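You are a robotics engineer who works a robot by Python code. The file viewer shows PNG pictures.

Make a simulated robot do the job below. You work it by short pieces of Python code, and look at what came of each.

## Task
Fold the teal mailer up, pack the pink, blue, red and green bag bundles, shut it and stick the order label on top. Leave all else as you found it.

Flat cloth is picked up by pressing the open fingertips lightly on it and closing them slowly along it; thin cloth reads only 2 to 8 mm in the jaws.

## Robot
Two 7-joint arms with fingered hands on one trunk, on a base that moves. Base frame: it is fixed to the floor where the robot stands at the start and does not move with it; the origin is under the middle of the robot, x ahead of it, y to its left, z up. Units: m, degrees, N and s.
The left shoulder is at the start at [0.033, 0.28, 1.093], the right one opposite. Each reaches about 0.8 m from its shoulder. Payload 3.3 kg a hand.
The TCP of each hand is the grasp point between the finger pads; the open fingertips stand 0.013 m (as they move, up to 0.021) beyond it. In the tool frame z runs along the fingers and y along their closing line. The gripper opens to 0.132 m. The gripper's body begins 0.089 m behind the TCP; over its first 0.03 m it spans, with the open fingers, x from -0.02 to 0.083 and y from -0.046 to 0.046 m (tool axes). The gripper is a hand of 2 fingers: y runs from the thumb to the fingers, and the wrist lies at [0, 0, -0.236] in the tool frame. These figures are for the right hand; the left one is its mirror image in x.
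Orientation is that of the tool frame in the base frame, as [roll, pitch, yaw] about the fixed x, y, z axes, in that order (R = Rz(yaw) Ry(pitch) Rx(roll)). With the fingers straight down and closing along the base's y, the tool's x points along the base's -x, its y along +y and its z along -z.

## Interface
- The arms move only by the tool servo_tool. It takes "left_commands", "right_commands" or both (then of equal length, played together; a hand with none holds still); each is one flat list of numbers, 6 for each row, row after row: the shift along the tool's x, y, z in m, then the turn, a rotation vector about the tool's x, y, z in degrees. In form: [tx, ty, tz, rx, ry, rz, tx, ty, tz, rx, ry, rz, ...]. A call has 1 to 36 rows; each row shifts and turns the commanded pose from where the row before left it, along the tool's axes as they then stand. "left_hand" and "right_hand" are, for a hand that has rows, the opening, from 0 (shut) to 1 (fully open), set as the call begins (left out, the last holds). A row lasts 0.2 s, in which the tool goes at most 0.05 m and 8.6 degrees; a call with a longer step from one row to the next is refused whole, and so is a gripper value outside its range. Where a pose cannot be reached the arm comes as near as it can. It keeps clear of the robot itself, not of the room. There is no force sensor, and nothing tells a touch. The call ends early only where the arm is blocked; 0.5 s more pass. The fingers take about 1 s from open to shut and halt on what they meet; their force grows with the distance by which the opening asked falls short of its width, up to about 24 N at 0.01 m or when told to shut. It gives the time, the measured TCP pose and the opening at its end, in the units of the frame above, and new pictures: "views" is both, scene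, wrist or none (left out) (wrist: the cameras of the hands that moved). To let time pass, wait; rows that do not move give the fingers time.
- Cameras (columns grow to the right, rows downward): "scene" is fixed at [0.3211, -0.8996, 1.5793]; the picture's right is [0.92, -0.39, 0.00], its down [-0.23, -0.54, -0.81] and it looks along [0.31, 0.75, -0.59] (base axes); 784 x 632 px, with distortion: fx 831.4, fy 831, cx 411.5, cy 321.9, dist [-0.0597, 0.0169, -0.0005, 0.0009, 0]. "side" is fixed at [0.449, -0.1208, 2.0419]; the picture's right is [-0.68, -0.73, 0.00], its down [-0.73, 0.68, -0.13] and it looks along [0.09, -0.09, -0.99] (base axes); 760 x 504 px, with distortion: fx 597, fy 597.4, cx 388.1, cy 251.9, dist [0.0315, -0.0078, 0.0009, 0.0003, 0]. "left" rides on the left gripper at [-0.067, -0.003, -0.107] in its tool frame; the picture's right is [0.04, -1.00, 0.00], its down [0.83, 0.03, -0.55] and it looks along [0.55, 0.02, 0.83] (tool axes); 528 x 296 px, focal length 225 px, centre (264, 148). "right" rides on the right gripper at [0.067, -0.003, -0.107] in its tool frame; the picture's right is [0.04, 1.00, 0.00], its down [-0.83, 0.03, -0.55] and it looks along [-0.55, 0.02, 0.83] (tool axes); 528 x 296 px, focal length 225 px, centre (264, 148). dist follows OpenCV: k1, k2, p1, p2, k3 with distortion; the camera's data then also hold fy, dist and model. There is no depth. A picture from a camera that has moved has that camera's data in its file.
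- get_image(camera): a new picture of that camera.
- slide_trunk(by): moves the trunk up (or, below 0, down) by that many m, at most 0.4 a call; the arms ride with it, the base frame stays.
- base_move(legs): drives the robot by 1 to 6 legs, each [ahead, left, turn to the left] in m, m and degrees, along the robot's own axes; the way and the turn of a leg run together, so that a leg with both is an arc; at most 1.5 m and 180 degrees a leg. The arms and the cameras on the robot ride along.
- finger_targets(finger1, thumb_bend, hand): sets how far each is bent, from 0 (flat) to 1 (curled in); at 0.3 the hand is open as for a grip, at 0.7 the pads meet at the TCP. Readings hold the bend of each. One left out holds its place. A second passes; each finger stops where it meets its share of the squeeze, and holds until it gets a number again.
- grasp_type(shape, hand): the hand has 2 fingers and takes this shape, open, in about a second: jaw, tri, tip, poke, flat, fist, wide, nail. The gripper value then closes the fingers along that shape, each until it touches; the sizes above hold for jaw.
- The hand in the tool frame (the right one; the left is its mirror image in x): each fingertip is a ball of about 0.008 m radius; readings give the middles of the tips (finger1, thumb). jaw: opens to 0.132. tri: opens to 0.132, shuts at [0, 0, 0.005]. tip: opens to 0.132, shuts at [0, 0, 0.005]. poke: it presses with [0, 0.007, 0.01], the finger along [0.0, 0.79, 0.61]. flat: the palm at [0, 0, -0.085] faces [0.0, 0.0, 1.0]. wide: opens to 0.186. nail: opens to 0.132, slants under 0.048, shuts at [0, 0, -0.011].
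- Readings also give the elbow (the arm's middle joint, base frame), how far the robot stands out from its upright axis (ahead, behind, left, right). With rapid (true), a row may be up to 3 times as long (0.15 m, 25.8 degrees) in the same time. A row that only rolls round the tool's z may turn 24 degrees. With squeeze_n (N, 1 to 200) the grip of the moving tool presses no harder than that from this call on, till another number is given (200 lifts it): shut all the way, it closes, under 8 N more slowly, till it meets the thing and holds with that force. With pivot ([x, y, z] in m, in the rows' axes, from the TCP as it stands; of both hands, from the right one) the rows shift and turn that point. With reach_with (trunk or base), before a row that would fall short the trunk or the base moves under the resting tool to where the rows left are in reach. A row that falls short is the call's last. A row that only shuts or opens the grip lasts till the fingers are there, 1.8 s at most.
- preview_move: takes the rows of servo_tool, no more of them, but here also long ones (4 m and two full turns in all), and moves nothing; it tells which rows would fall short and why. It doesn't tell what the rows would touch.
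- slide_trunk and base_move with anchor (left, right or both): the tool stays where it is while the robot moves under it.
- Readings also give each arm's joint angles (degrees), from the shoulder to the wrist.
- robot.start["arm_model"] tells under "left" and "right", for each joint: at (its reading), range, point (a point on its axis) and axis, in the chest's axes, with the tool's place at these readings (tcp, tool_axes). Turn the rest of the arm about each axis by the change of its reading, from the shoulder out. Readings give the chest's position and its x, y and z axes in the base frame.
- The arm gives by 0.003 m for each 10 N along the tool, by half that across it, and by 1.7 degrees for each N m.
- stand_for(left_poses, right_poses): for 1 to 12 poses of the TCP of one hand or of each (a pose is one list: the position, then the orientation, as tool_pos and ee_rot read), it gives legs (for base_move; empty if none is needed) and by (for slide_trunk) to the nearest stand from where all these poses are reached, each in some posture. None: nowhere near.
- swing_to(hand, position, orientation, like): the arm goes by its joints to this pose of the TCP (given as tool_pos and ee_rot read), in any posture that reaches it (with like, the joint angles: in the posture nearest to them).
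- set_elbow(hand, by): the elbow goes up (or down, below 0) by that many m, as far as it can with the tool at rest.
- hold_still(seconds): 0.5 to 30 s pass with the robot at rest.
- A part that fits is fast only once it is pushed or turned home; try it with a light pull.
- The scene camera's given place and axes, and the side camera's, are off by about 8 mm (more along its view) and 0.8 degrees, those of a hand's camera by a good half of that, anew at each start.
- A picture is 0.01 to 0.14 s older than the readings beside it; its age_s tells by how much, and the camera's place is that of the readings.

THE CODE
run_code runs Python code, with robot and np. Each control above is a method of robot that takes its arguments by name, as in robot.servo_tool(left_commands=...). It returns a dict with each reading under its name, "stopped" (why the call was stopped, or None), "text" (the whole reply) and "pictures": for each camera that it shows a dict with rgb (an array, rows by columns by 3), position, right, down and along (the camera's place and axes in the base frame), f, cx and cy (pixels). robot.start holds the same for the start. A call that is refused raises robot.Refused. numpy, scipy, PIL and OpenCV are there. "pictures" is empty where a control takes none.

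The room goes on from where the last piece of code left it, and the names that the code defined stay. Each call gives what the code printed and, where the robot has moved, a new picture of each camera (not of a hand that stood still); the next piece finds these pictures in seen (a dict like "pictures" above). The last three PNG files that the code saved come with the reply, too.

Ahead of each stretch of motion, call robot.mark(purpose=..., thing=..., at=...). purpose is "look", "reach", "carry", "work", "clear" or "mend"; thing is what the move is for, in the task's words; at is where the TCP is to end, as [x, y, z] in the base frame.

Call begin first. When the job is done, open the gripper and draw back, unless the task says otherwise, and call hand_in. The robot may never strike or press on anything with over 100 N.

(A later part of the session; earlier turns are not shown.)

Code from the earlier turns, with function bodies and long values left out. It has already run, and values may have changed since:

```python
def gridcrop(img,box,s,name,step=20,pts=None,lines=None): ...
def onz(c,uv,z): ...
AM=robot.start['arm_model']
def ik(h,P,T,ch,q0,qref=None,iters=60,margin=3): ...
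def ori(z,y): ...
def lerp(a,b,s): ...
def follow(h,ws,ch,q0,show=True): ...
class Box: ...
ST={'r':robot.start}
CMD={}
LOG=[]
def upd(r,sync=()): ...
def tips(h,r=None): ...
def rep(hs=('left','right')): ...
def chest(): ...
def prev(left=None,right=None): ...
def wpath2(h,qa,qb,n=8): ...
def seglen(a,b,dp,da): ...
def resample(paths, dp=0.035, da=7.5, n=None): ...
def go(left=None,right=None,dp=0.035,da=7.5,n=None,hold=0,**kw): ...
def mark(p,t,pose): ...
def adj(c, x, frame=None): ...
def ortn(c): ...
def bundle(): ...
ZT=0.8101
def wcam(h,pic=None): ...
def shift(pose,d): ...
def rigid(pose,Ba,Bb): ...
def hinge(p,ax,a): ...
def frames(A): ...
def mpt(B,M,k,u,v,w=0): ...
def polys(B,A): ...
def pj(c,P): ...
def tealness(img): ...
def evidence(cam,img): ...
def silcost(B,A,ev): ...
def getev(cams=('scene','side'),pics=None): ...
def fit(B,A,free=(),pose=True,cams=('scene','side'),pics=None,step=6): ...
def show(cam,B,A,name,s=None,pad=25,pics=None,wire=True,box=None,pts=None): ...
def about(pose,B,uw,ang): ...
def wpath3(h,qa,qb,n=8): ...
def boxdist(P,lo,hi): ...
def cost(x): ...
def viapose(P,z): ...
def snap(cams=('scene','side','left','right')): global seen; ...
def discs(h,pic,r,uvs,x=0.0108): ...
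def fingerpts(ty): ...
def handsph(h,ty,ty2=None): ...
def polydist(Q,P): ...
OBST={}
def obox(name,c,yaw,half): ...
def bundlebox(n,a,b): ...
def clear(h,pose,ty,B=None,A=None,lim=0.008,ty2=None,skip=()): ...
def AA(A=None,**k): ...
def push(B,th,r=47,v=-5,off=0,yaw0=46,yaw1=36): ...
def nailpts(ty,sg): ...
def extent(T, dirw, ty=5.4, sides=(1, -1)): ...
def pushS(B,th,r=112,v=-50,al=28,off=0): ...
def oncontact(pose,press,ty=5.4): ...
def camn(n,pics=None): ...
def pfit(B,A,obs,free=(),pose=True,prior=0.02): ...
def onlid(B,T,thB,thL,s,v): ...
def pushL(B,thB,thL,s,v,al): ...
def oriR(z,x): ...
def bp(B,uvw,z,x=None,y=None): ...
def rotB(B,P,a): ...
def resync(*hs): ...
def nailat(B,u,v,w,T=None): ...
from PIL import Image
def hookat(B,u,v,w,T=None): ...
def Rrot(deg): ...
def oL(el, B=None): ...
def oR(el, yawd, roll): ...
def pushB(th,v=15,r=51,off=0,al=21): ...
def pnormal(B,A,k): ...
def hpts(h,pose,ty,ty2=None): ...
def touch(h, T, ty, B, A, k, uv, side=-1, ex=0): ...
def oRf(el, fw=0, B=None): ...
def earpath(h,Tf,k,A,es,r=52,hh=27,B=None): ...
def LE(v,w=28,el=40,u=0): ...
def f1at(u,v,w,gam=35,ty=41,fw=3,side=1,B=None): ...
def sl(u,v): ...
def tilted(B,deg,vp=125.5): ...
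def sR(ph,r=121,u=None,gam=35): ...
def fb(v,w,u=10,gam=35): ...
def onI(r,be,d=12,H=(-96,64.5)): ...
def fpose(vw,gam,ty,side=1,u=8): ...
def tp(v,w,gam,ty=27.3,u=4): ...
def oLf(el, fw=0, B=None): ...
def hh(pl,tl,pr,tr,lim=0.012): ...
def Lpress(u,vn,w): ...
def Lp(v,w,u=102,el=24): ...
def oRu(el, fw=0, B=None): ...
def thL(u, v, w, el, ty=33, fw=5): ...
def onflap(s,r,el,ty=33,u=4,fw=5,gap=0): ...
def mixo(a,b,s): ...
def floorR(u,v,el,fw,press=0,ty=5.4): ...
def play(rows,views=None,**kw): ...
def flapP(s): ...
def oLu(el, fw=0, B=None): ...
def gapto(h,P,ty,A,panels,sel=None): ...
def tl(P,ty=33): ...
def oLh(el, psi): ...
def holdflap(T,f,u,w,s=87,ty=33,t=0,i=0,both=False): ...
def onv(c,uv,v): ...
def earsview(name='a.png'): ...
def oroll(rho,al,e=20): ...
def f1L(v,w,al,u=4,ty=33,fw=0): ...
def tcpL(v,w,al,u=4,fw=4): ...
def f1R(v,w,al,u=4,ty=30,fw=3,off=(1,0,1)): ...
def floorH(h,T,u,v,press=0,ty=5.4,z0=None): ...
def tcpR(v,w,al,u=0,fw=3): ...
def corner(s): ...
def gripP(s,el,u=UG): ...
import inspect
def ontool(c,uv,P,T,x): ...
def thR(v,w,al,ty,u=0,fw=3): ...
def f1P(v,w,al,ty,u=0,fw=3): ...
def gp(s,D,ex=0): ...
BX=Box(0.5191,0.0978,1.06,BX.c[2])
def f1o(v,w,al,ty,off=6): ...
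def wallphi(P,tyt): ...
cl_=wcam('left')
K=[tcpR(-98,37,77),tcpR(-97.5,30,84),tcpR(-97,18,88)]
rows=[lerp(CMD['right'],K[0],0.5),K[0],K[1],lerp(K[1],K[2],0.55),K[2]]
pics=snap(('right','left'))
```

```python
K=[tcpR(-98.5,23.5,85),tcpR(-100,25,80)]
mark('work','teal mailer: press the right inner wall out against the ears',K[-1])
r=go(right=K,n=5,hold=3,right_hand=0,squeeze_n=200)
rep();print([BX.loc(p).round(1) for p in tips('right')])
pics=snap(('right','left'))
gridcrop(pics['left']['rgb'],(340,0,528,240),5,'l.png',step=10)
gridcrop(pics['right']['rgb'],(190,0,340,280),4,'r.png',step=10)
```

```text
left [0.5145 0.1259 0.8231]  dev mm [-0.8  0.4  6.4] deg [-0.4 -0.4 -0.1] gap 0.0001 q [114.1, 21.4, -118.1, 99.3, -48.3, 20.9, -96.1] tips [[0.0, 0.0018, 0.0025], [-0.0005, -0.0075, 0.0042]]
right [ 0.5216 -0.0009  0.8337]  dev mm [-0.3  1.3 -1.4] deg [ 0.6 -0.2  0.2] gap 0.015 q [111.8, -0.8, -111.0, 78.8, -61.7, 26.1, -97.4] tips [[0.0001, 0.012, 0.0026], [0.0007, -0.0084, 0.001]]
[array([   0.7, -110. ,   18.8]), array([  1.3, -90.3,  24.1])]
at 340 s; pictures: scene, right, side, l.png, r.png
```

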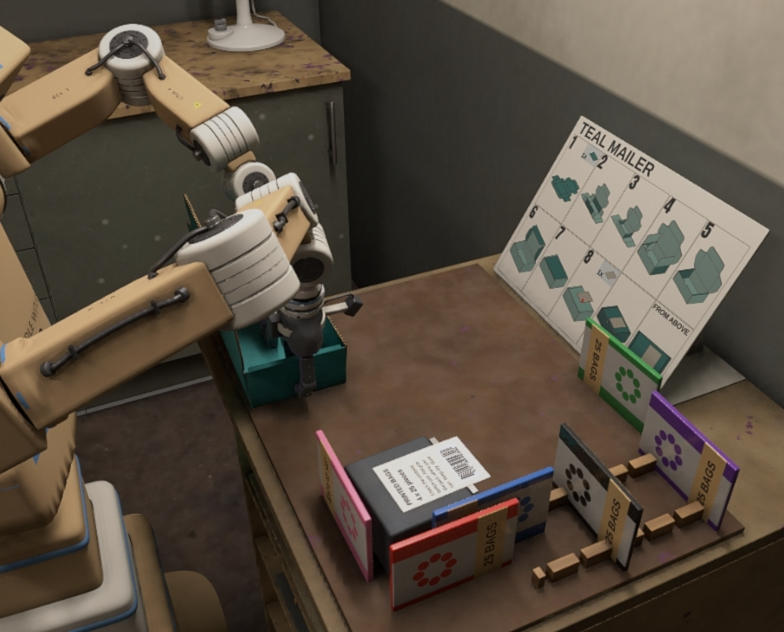

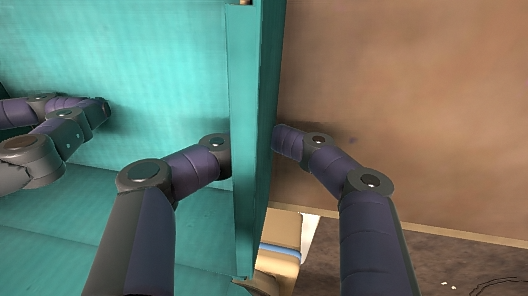

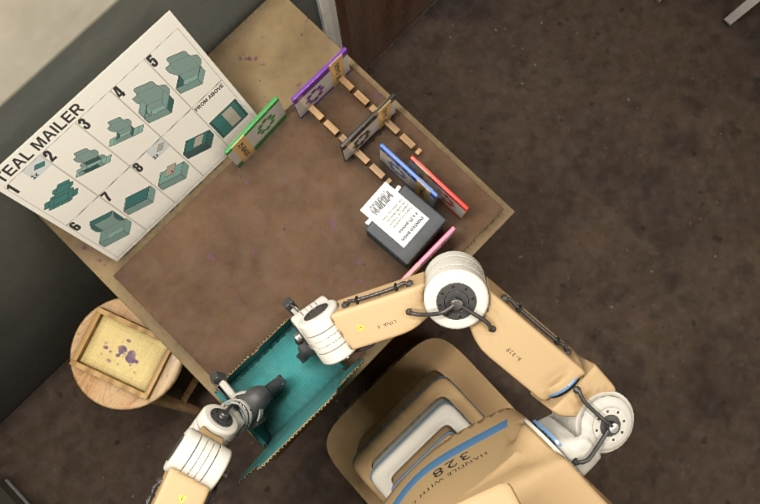

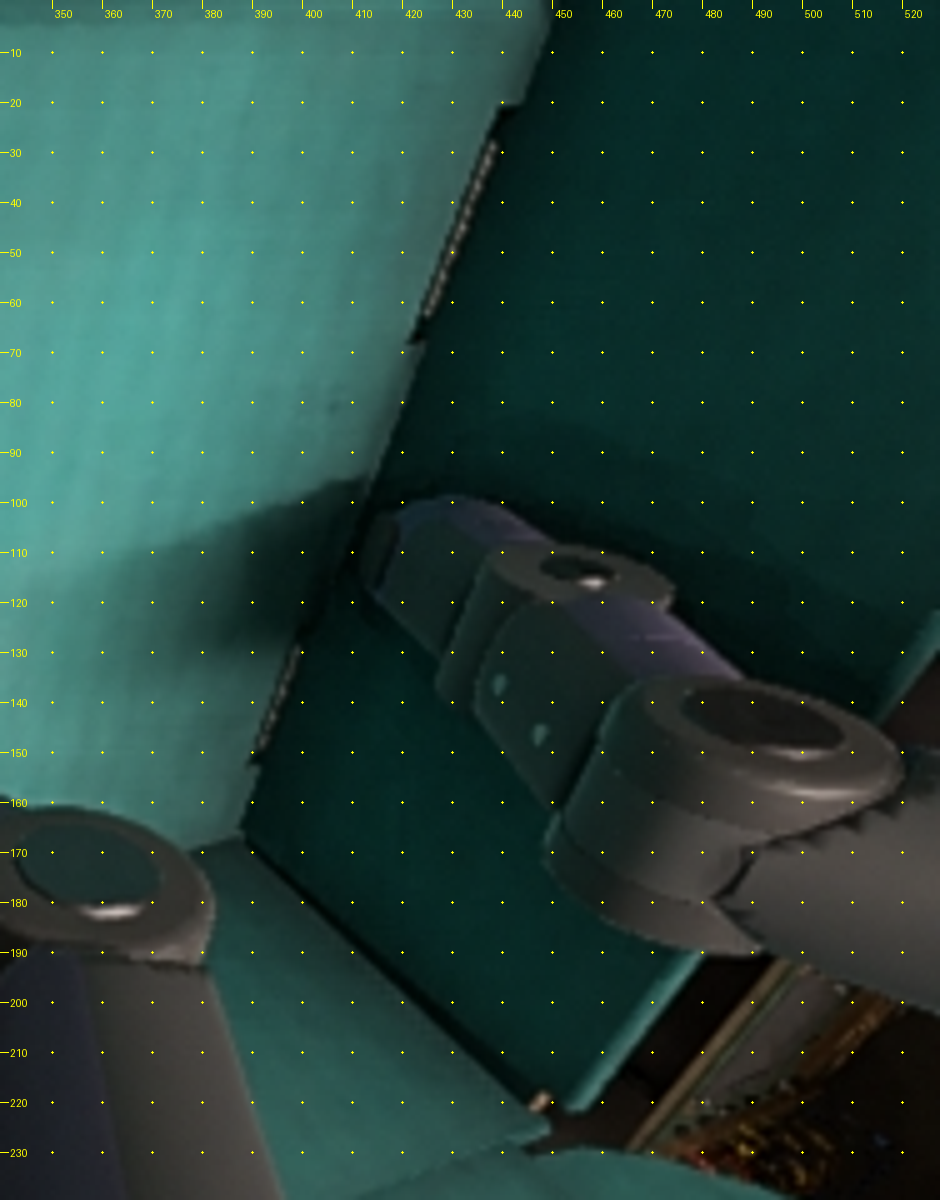

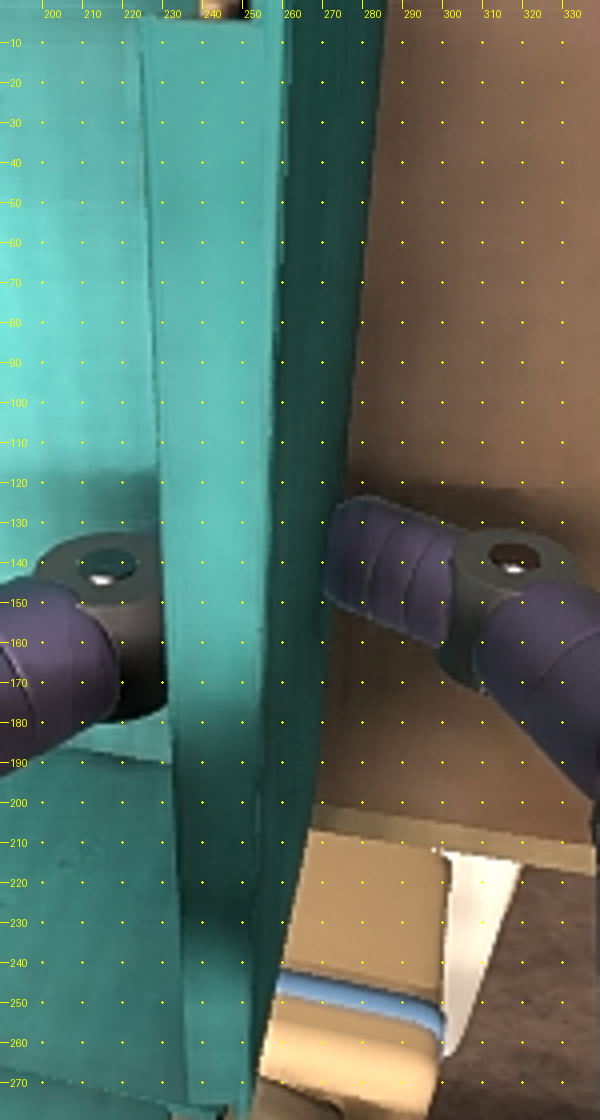

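```python
img0=pics['left']['rgb'].copy()
K=[tcpR(-100,20.5,86),tcpR(-100.5,16,92)]
mark('work','teal mailer: press the right inner wall down into the slots',K[-1])
r=go(right=K,n=5,hold=1)
rep();print([BX.loc(p).round(1) for p in tips('right')])
pics=snap(('right','left'))
g=lambda im:np.clip((im/255.)**0.6*255,0,255).astype(np.uint8)
Image.fromarray(np.hstack([g(img0)[0:240,370:480],g(pics['left']['rgb'])[0:240,370:480]])).resize((1100,1200),Image.BICUBIC).save('l.png')
gridcrop(pics['right']['rgb'],(190,0,340,280),4,'r.png',step=10)
```

```text
left [0.5144 0.126  0.823 ]  dev mm [-0.9  0.5  6.3] deg [-0.4 -0.5 -0.1] gap 0.0001 q [114.0, 21.2, -118.1, 99.0, -48.3, 20.9, -96.2] tips [[0.0, 0.0018, 0.0025], [-0.0005, -0.0075, 0.0042]]
right [0.5204 0.001  0.8316]  dev mm [-1.6  3.7  5.5] deg [ 1.  -0.2 -0. ] gap 0.0159 q [114.2, -15.1, -118.4, 65.0, -68.4, 34.5, -100.1] tips [[0.0001, 0.012, 0.0026], [-0.0001, -0.0072, -0.0003]]
[array([  -0.5, -108.9,   19.1]), array([ -0.6, -89.6,  21.7])]
at 342 s; pictures: scene, right, side, l.png, r.png
```

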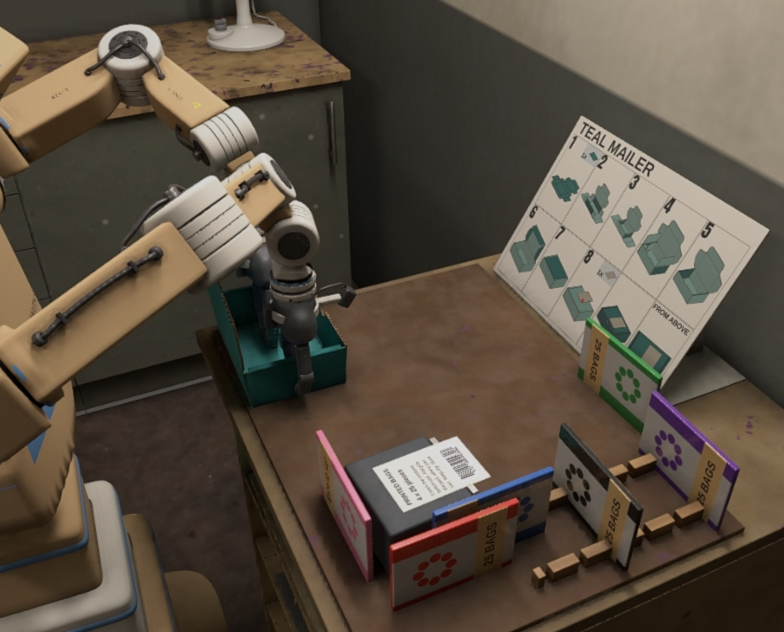

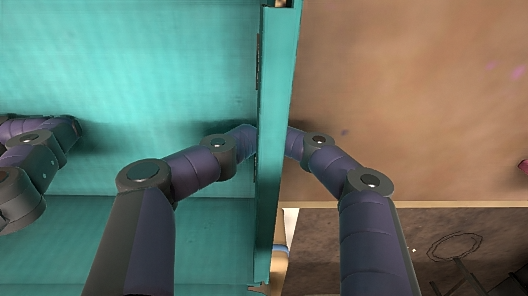

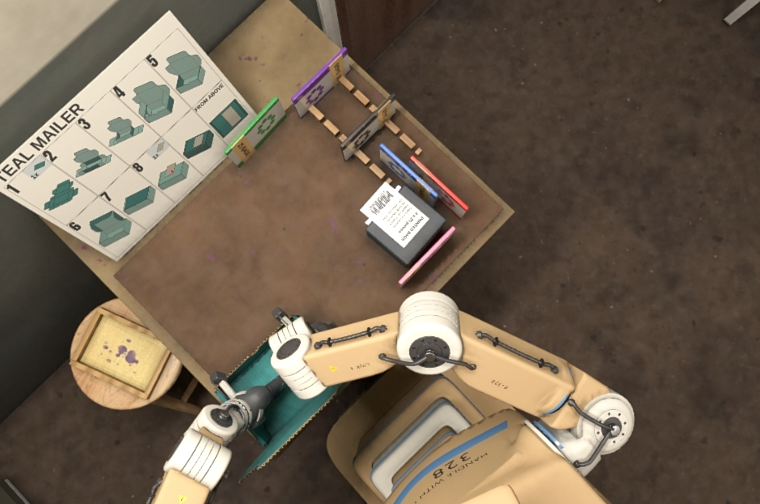

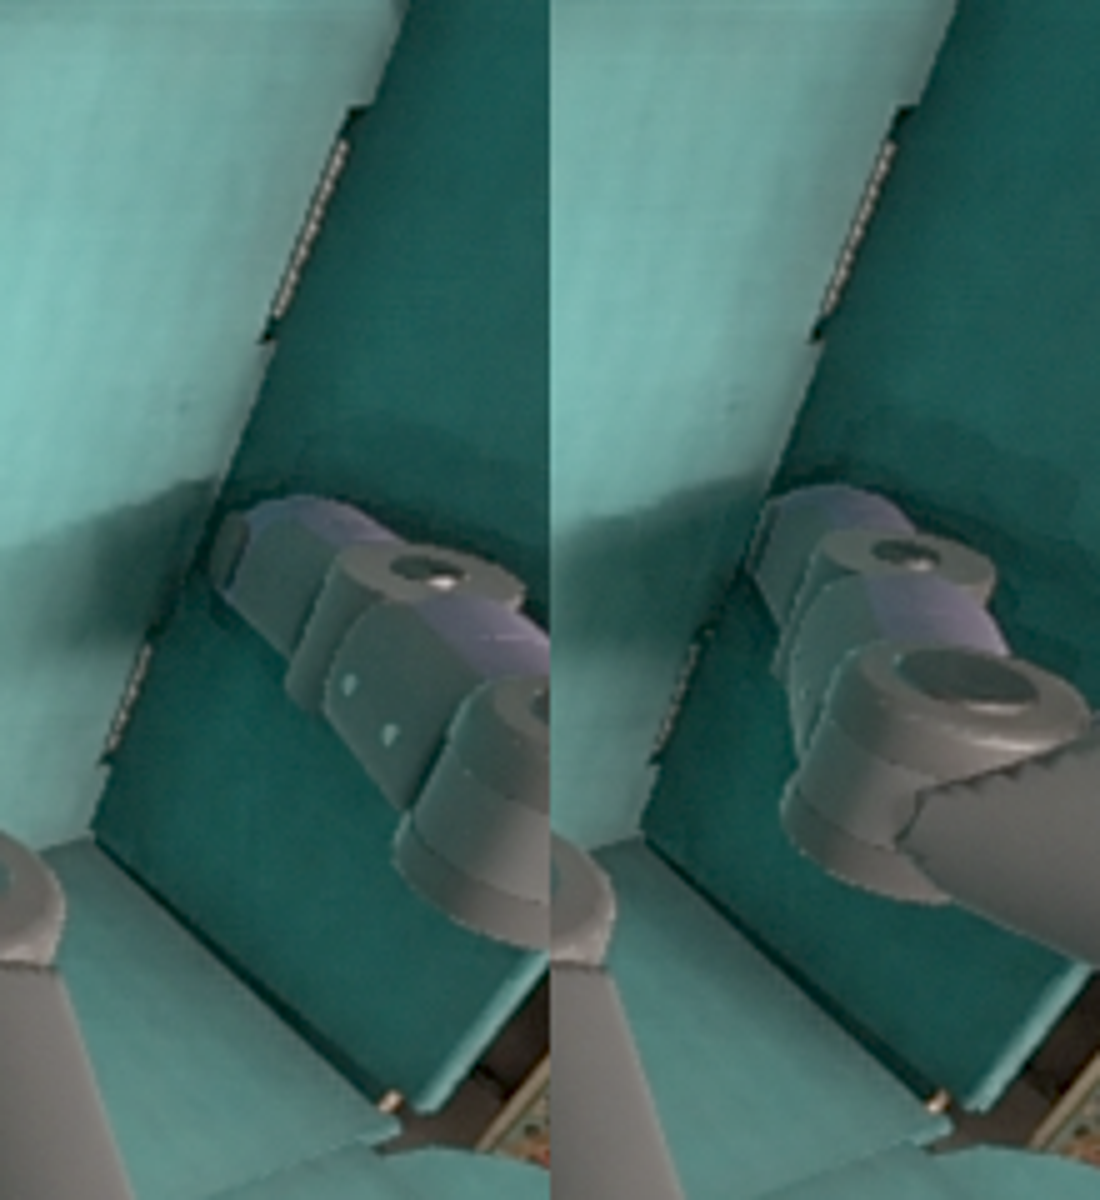

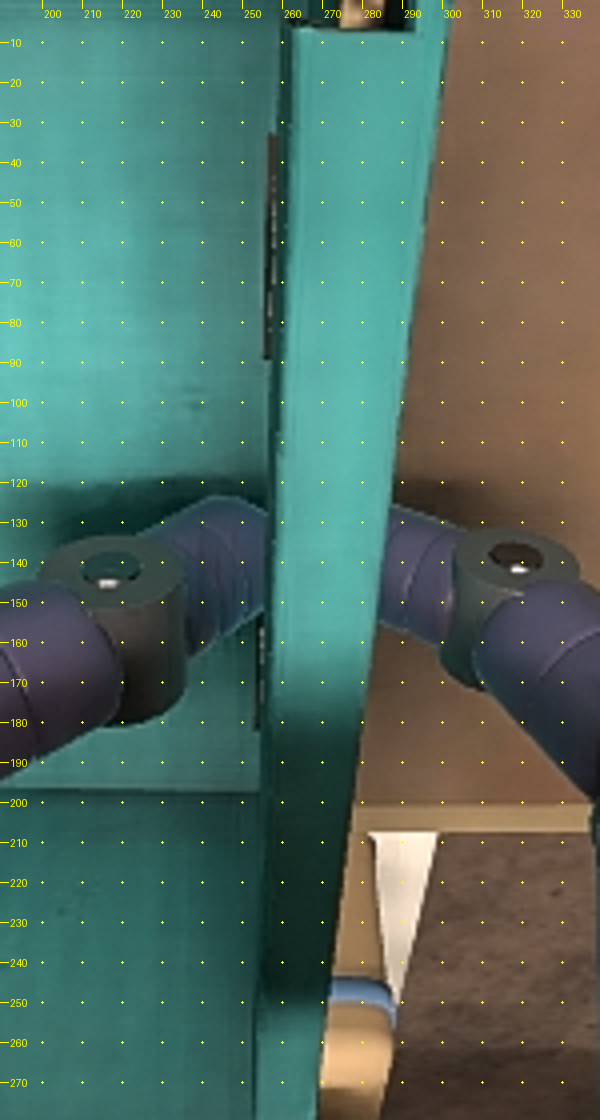

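```python
print(AM['right']['range']);print(np.round(AM['right']['axis'],2).tolist());print(np.round(AM['right']['point'],3).tolist(),AM['right']['at'])
def pinchpose(px,py,yaw,el=90,fw=3,w=40):
    Bt=Box(0,0,yaw,BX.c[2]);return (np.array([px,py,ZT+w/1000]),oRf(el,fw,Bt))
ch=chest();q0=ST['r']['right_joint angles']
for (ex_,ey_,el,fw) in ((0.55,0.12,90,15),(0.56,0.12,95,15),(0.57,0.11,95,20)):
    print('--',ex_,ey_,el,fw)
    W=[pinchpose(0.521+(ex_-0.521)*np.sin(f*np.pi/2),-0.002+(ey_+0.002)*f**1.5,1.06+(-180-1.06)*f,el,fw) for f in np.linspace(0,1,7)]
    follow('right',W,ch,q0)
```

```text
[[-66.0, 170.0], [-23.0, 147.0], [-147.0, 147.0], [2.0, 144.0], [-84.0, 84.0], [-115.0, 115.0], [-172.0, 172.0]]
[[0.0, -1.0, 0.0], [0.94, -0.0, -0.35], [0.35, -0.15, 0.93], [0.94, 0.09, -0.34], [0.35, -0.15, 0.92], [0.34, 0.94, 0.02], [0.07, -0.0, -1.0]]
[[0.017, -0.214, 0.001], [0.017, -0.28, 0.001], [0.047, -0.292, 0.082], [0.119, -0.351, 0.266], [0.136, -0.55, 0.257], [0.198, -0.572, 0.23], [0.202, -0.572, 0.176]] [159.16, 8.53, 95.45, 90.16, 66.33, 63.97, 69.9]
-- 0.55 0.12 90 15
    0 [ 0.521 -0.002  0.85 ] [ 121.  -20. -144.   61.  -35.   66.  -85.] err 0.0055 elbow [ 0.39 -0.14  1.2 ]
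    1 [0.529 0.006 0.85 ] [ 115.  -15. -128.   56.  -57.   56.  -73.] err 0.0000 elbow [ 0.41 -0.16  1.18]
    2 [0.536 0.021 0.85 ] [ 112.   -7. -114.   63.  -63.   39.  -44.] err 0.0000 elbow [ 0.42 -0.2   1.17]
    3 [0.542 0.041 0.85 ] [ 110.   -4. -106.   71.  -63.   25.   -9.] err 0.0000 elbow [ 0.42 -0.21  1.17]
    4 [0.546 0.064 0.85 ] [ 110.   -8. -105.   73.  -64.   15.   25.] err 0.0000 elbow [ 0.42 -0.19  1.17]
    5 [0.549 0.091 0.85 ] [ 112.  -20. -107.   64.  -67.   14.   57.] err 0.0000 elbow [ 0.4  -0.13  1.17]
    6 [0.55 0.12 0.85] [102. -20. -90.  61. -81.  -7.  80.] err 0.0466 elbow [ 0.41 -0.13  1.13]
-- 0.56 0.12 95 15
    0 [ 0.521 -0.002  0.85 ] [ 119.  -20. -136.   58.  -56.   62.  -98.] err 0.0283 elbow [ 0.39 -0.14  1.19]
    1 [0.531 0.006 0.85 ] [ 119.  -20. -144.   55.  -36.   68.  -57.] err 0.0193 elbow [ 0.4  -0.14  1.19]
    2 [0.54  0.021 0.85 ] [ 114.  -15. -127.   52.  -57.   55.  -43.] err 0.0000 elbow [ 0.41 -0.16  1.17]
    3 [0.549 0.041 0.85 ] [ 110.   -9. -112.   59.  -62.   36.  -14.] err 0.0000 elbow [ 0.42 -0.19  1.17]
    4 [0.555 0.064 0.85 ] [ 109.   -8. -106.   65.  -63.   22.   20.] err 0.0000 elbow [ 0.42 -0.19  1.16]
    5 [0.559 0.091 0.85 ] [ 110.  -16. -106.   63.  -65.   15.   54.] err 0.0000 elbow [ 0.41 -0.15  1.16]
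    6 [0.56 0.12 0.85] [101. -20. -92.  52. -81.   1.  72.] err 0.0621 elbow [ 0.41 -0.13  1.13]
-- 0.57 0.11 95 20
    0 [ 0.521 -0.002  0.85 ] [ 120.  -20. -144.   59.  -38.   69.  -87.] err 0.0319 elbow [ 0.39 -0.14  1.19]
    1 [0.534 0.006 0.85 ] [ 114.  -20. -144.   47.  -41.   74.  -64.] err 0.0259 elbow [ 0.4  -0.14  1.17]
    2 [0.546 0.02  0.85 ] [ 112.  -12. -128.   51.  -53.   58.  -44.] err 0.0000 elbow [ 0.42 -0.17  1.16]
    3 [0.556 0.038 0.85 ] [ 108.   -3. -108.   62.  -61.   33.  -16.] err 0.0000 elbow [ 0.43 -0.21  1.16]
    4 [0.563 0.059 0.85 ] [ 106.   -2. -101.   72.  -61.   15.   20.] err 0.0000 elbow [ 0.43 -0.22  1.15]
    5 [0.568 0.083 0.85 ] [ 108.  -10. -102.   71.  -65.    5.   55.] err 0.0000 elbow [ 0.42 -0.18  1.16]
    6 [0.57 0.11 0.85] [100. -20. -87.  58. -81. -14.  77.] err 0.0199 elbow [ 0.41 -0.13  1.12]
at 342 s; pictures: none, as the robot has not moved
```

```python
K=[tcpR(-99.5,20,91),tcpR(-99,21,90),tcpR(-99,33,88,fw=4),tcpR(-99,44,87,fw=5)]
mark('clear','teal mailer: right double wall',K[-1])
r=play({'right':K},right_hand=0.2)
rep();print([BX.loc(p).round(1) for p in tips('right')])
pics=snap(('right','left'))
Image.fromarray(g(pics['left']['rgb'])).resize((1584,888),Image.BICUBIC).save('l.png')
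gridcrop(pics['right']['rgb'],(190,0,340,280),4,'r.png',step=10)
```

```text
left [0.5145 0.126  0.823 ]  dev mm [-0.8  0.5  6.3] deg [-0.3 -0.5 -0.1] gap 0.0001 q [114.1, 21.3, -118.1, 99.2, -48.3, 20.8, -96.1] tips [[0.0, 0.0018, 0.0025], [-0.0005, -0.0075, 0.0042]]
right [ 0.5212 -0.0009  0.8542]  dev mm [-0.7  0.3  0.1] deg [ 0.8 -0.1  0. ] gap 0.0259 q [116.0, -9.8, -115.1, 67.9, -67.9, 36.7, -101.2] tips [[0.0005, 0.0212, 0.0056], [-0.0001, -0.0214, 0.0045]]
[array([   0.3, -119.5,   37.1]), array([ -0.2, -77.1,  41. ])]
at 344 s; pictures: scene, right, side, l.png, r.png
```

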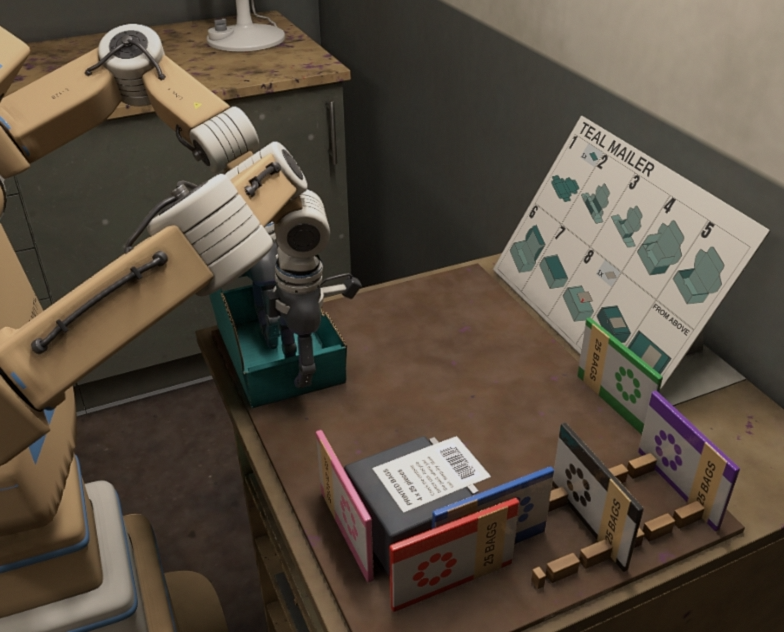

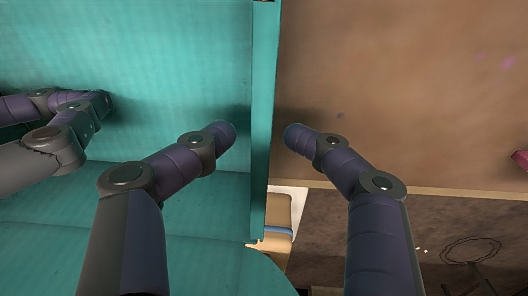

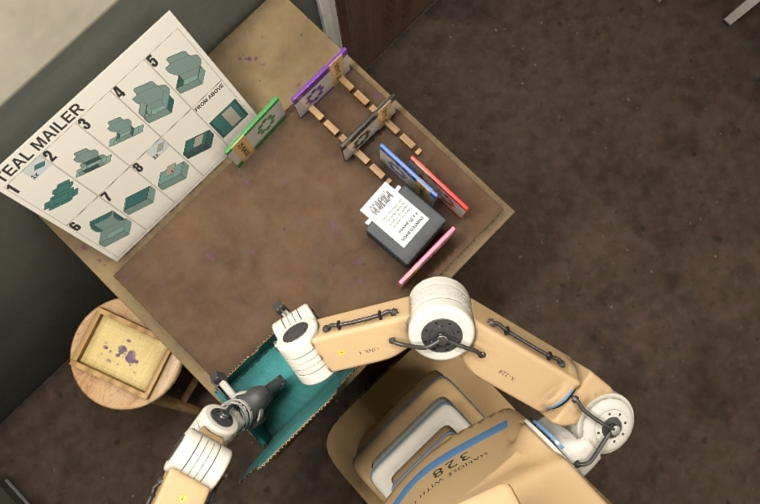

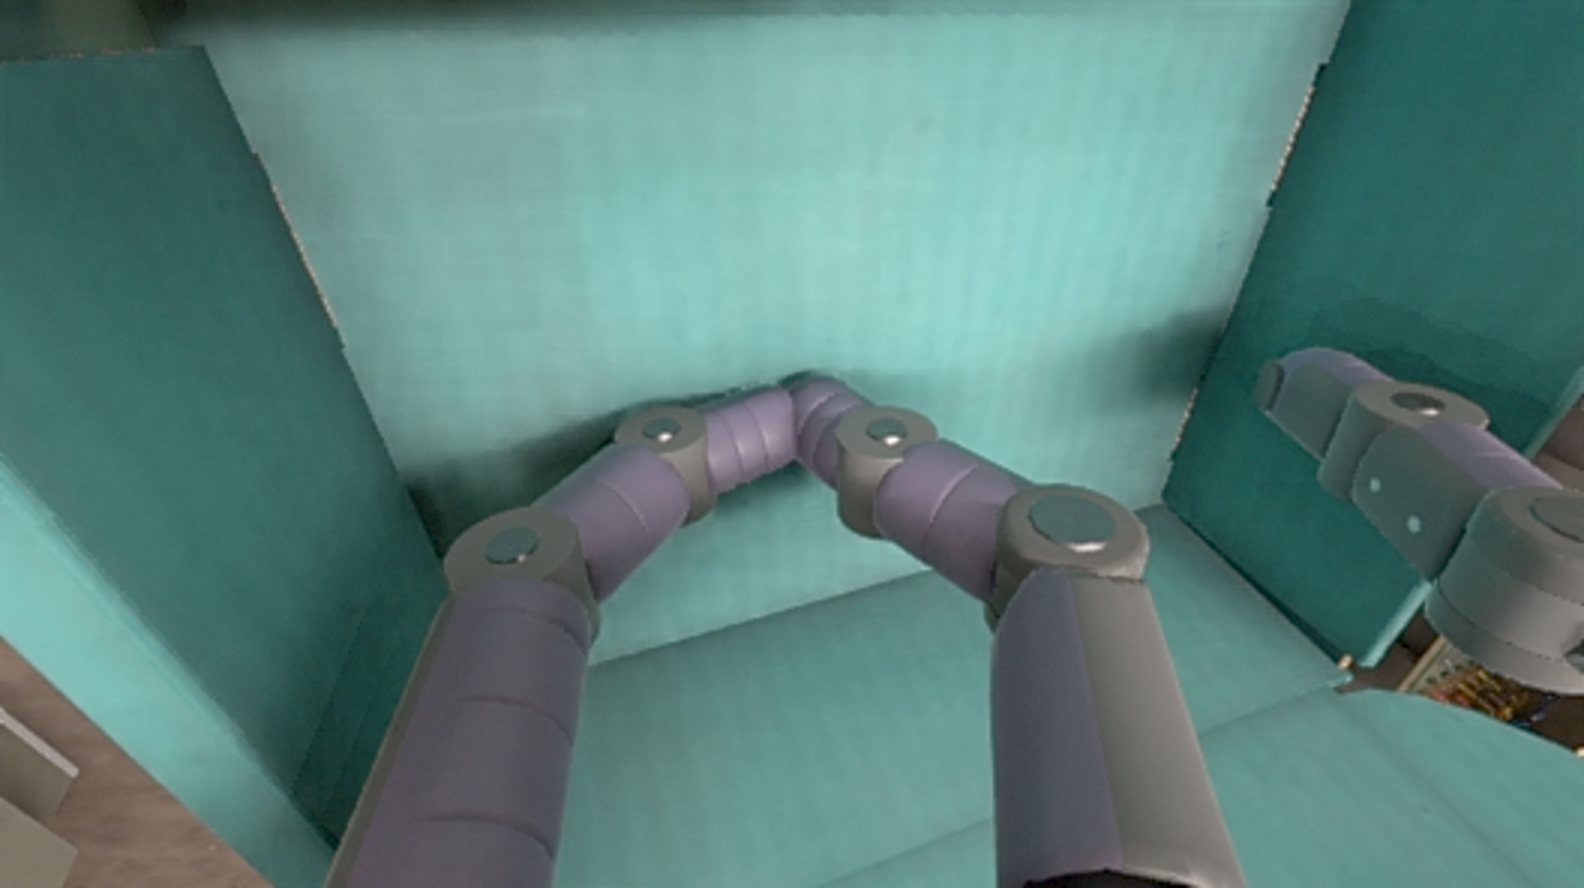

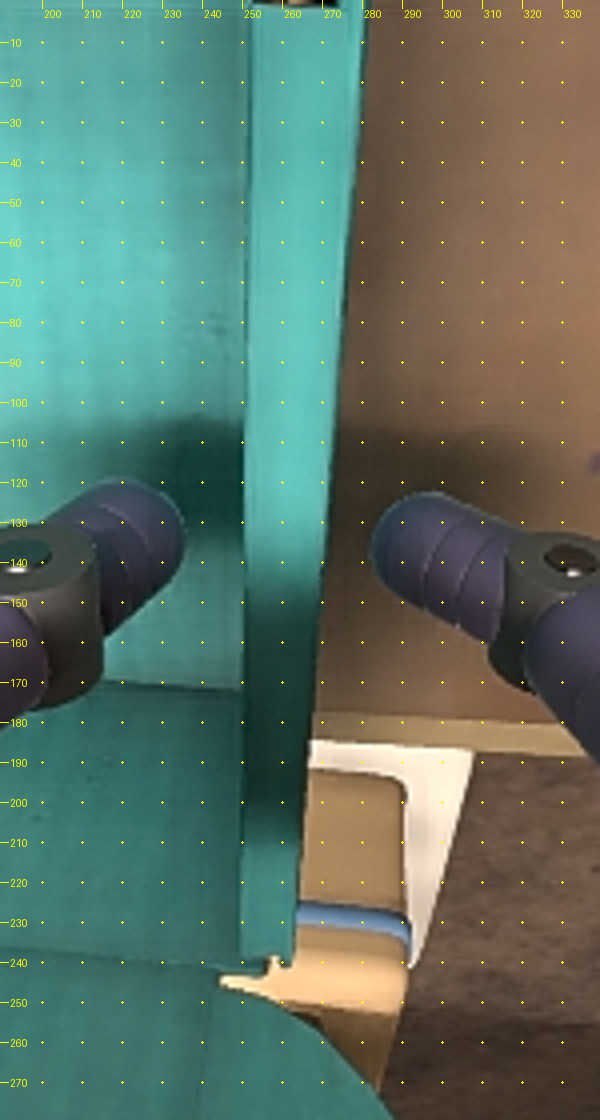

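```python
Aopen=dict(F=85,B=86,lid=0,tuck=0,dL=0,dR=0,eFL=90,eFR=90,eBL=90,eBR=90,sL=90,sR=90,tL=90,tR=90,iL=90,iR=90)
Pl=BX.loc(CMD['right'][0]);print(Pl)
def turnbox(f):
    yaw=1.06+(-180-1.06)*f;p0=CMD0[0][:2]
    p=np.array([p0[0]+(0.553-p0[0])*np.sin(f*np.pi/2),p0[1]+(0.078-p0[1])*f**1.3])
    Bt=Box(0,0,yaw,BX.c[2]);c=p-Bt.p(Pl[0],Pl[1],0)[:2];Bt=Box(c[0],c[1],yaw,BX.c[2])
    return Bt,(np.array([p[0],p[1],CMD0[0][2]+0.002*min(1,f*8)]),oRf(87,5+10*min(1,f*1.5),Bt))
CMD0=CMD['right']
TW=[turnbox(f) for f in np.linspace(0,1,25)[1:]]
def armgap(h,pts,B,A,r=0.055):
    Q=np.array([pts[3]*(1-t)+pts[4]*t for t in np.linspace(0,1,5)]+[pts[5],pts[6]])
    return min(((polydist(Q,P)-r).min(),k) for k,P in polys(B,A).items())
q=np.array(ST['r']['right_joint angles'],float);ch=chest()
for i,(Bt,P) in enumerate(TW):
    q,e,pts=ik('right',P[0],P[1],ch,q,iters=25)
    if i%3==2:
        allp=np.vstack(list(polys(Bt,Aopen).values()))
        dob={k:float(np.linalg.norm(np.maximum(np.abs((allp-c)@R)-hf,0),axis=1).min()) for k,(c,R,hf) in OBST.items() if k in('pink','printer','green')}
        print(i,q.round(0),'%.4f'%e,'arm',np.round(armgap('right',pts,Bt,Aopen)[0],3),clear('right',P,9,Bt,Aopen,lim=0.02,skip=('sR','tR','iR','eFR','eBR','base','mat')),{k:round(v,3) for k,v in dob.items()},'ymax %.3f xmin %.3f'%(allp[:,1].max(),allp[:,0].min()))
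print(TW[-1][0].c)
TP=ori((0.35,-0.87,-0.35),(-0.93,-0.37,0))
print(np.round(TP,2),np.round(oL(24),2))
WL=[(BX.p(2,32,60),CMD['left'][1]),(BX.p(8,60,110),mixo(CMD['left'][1],TP,0.2)),(BX.p(10,150,150),mixo(CMD['left'][1],TP,0.6)),(np.array([0.50,0.34,0.99]),TP)]
rl=resample({'left':[CMD['left']]+WL},0.04,8)['left']
for P in rl: 
    c=clear('left',P,6,BX,Aopen,lim=0.015,skip=('base','mat','table'))
    if c: print(BX.loc(P[0]).round(0),c)
print(len(rl));prev(left=rl);prev(right=[P for _,P in TW]);
```

```text
[  1. -99.  44.]
2 [ 117.  -10. -118.   66.  -64.   40.  -78.] 0.0000 arm 0.053 [] {'printer': 0.196, 'pink': 0.188, 'green': 0.328} ymax 0.262 xmin 0.435
5 [ 115.   -8. -115.   67.  -64.   36.  -56.] 0.0000 arm 0.059 [] {'printer': 0.182, 'pink': 0.171, 'green': 0.288} ymax 0.245 xmin 0.442
8 [ 114.   -6. -111.   70.  -63.   30.  -32.] 0.0000 arm 0.065 [] {'printer': 0.177, 'pink': 0.158, 'green': 0.218} ymax 0.192 xmin 0.464
11 [ 113.   -4. -108.   74.  -63.   23.   -7.] 0.0000 arm 0.07 [] {'printer': 0.178, 'pink': 0.155, 'green': 0.183} ymax 0.120 xmin 0.496
14 [ 113.   -5. -106.   78.  -63.   15.   19.] 0.0000 arm 0.076 [] {'printer': 0.144, 'pink': 0.166, 'green': 0.176} ymax 0.135 xmin 0.518
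17 [ 114.  -11. -107.   76.  -65.   12.   44.] 0.0000 arm 0.078 [] {'printer': 0.082, 'pink': 0.138, 'green': 0.142} ymax 0.144 xmin 0.498
20 [ 116.  -20. -111.   67.  -68.   15.   66.] 0.0000 arm 0.078 [] {'printer': 0.077, 'pink': 0.074, 'green': 0.193} ymax 0.141 xmin 0.484
23 [108. -20. -98.  62. -81.   2.  81.] 0.0286 arm 0.083 [] {'printer': 0.069, 'pink': 0.068, 'green': 0.283} ymax 0.126 xmin 0.480
[ 0.554  -0.021   0.8101]
[[ 0.13 -0.93  0.35]
 [-0.32 -0.37 -0.87]
 [ 0.94 -0.   -0.35]] [[ 0.01 -1.    0.02]
 [-0.41 -0.02 -0.91]
 [ 0.91 -0.   -0.41]]
[ 1. 31. 45.] ['tL/fmid 12', 'iL/fmid 12']
16
every row is in reach
left fingertips at the last pose, as now bent (base frame): [[0.499, 0.336, 0.991], [0.508, 0.338, 0.99]]
right hand would fall short: row 21, 22, 23, 24 (row 21: the arm would meet the robot's body; short by 0.002 m and 4.0 degrees; no clear posture reaches the last pose from here; it does with the base 0.071 m ahead and 0.071 to the left; it does with the tool turned by [14.0, 0.0, 4.0] degrees about the base axes; with reach_with the robot looks for a place from which the rows are in reach)
right fingertips at the last pose, as now bent (base frame): [[0.553, 0.1, 0.852], [0.553, 0.057, 0.854]]
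at 344 s; pictures: scene, side
```

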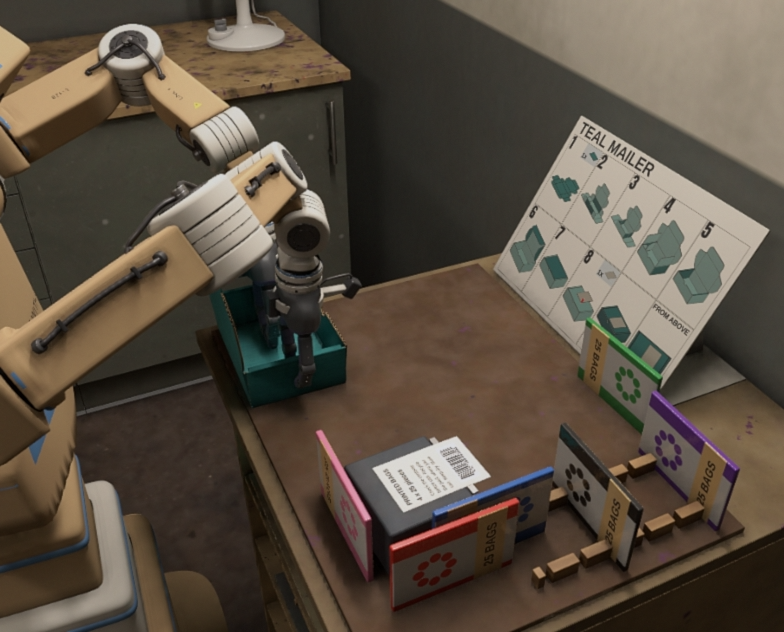

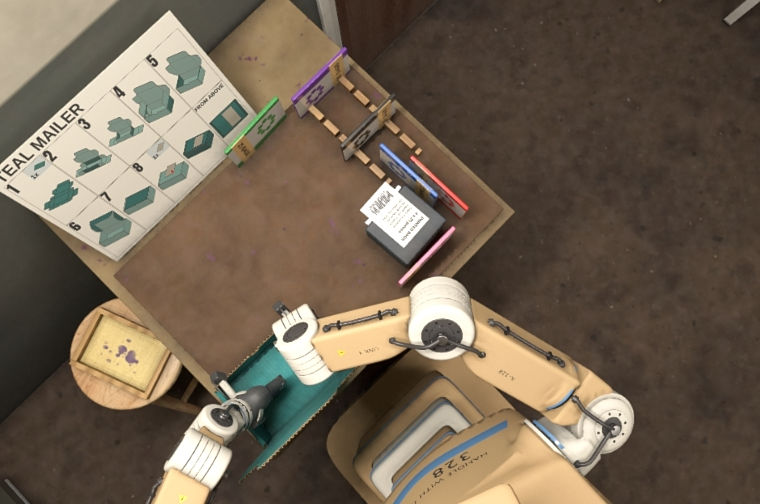

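```python
def turnbox(f):
    yaw=1.06+(-180-1.06)*f;p0=CMD0[0][:2]
    p=np.array([p0[0]+(0.556-p0[0])*np.sin(f*np.pi/2),p0[1]+(0.072-p0[1])*f**1.3])
    Bt=Box(0,0,yaw,BX.c[2]);c=p-Bt.p(Pl[0],Pl[1],0)[:2];Bt=Box(c[0],c[1],yaw,BX.c[2])
    return Bt,(np.array([p[0],p[1],CMD0[0][2]+0.002*min(1,f*8)]),oRf(87+15*np.clip((f-0.35)/0.65,0,1),5+7*min(1,f*1.5),Bt))
TW=[turnbox(f) for f in np.linspace(0,1,25)[1:]]
q=np.array(ST['r']['right_joint angles'],float)
for i,(Bt,P) in enumerate(TW):
    q,e,pts=ik('right',P[0],P[1],ch,q,iters=25)
    if i%4==3: print(i,q.round(0),'%.4f'%e,'arm',np.round(armgap('right',pts,Bt,Aopen)[0],3),clear('right',P,9,Bt,Aopen,lim=0.02,skip=('sR','tR','iR','eFR','eBR','base','mat')))
print(TW[-1][0].c)
pv=prev(right=[P for _,P in TW]);
```

```text
3 [ 116.  -10. -117.   67.  -64.   38.  -71.] 0.0000 arm 0.053 []
7 [ 115.   -8. -113.   68.  -64.   33.  -40.] 0.0000 arm 0.058 []
11 [ 114.   -9. -112.   66.  -64.   31.  -10.] 0.0000 arm 0.062 []
15 [ 112.   -8. -109.   68.  -63.   26.   21.] 0.0000 arm 0.067 []
19 [ 112.   -9. -107.   69.  -63.   19.   54.] 0.0000 arm 0.067 []
23 [ 112.  -11. -105.   72.  -65.   12.   88.] 0.0000 arm 0.067 []
[ 0.557  -0.027   0.8101]
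every row is in reach
right fingertips at the last pose, as now bent (base frame): [[0.556, 0.094, 0.857], [0.556, 0.052, 0.848]]
at 344 s; pictures: scene, side
```

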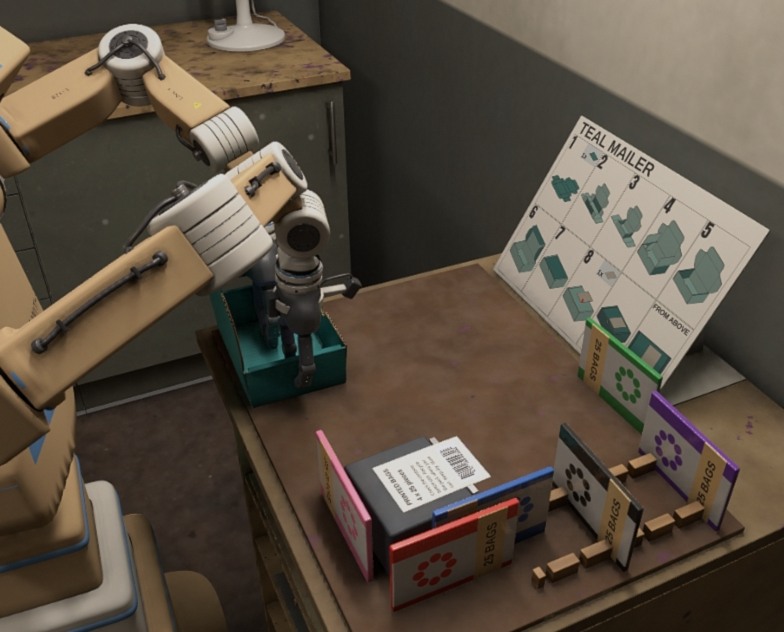

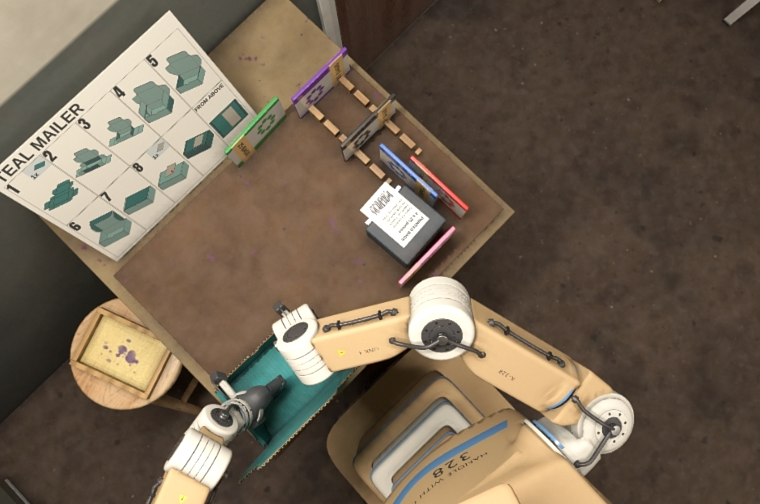

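```python
mark('clear','teal mailer: left hand out of the box',rl[-1])
r=play({'left':rl,'right':[CMD['right']]*len(rl)},right_hand=0,squeeze_n=10)
rep()
if not r.get('stopped') and r['right_finger_gap']>0.003:
    mark('carry','teal mailer: turn its front to the robot',TW[-1][1])
    r=play({'right':[P for _,P in TW]})
    rep()
pics=snap()
gridcrop(pics['scene']['rgb'],(200,200,480,480),4,'s.png',step=20)
gridcrop(pics['side']['rgb'],(230,220,430,420),5,'t.png',step=10)
```

```text
left [0.4978 0.34   0.9896]  dev mm [-2.2  0.  -0.4] deg [0.1 0.1 0. ] gap 0.0001 q [101.7, 92.1, -93.5, 109.7, -34.0, 46.9, -22.0] tips [[-0.0003, 0.0029, 0.0038], [0.0, -0.0073, 0.0053]]
right [ 0.5207 -0.001   0.8543]  dev mm [-1.2  0.2  0.2] deg [ 0.8 -0.1  0. ] gap 0.006 q [116.0, -9.3, -114.8, 68.6, -67.9, 36.4, -101.0] tips [[-0.0003, 0.0113, 0.0056], [-0.0004, -0.0097, 0.0042]]
left [0.4975 0.3397 0.9901]  dev mm [-2.5 -0.3  0.1] deg [0.1 0.1 0. ] gap 0.0001 q [102.1, 92.2, -93.0, 109.9, -34.5, 46.9, -21.5] tips [[-0.0003, 0.0029, 0.0038], [0.0, -0.0073, 0.0053]]
right [0.5552 0.0719 0.8587]  dev mm [-0.8 -0.1  2.6] deg [ 0.8 -0.  -0.2] gap 0.0061 q [108.8, -9.2, -98.8, 72.0, -69.3, 7.0, 85.7] tips [[0.0001, 0.0121, 0.0051], [0.0, -0.0089, 0.0037]]
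at 353 s; pictures: scene, right, left, side, s.png, t.png
```

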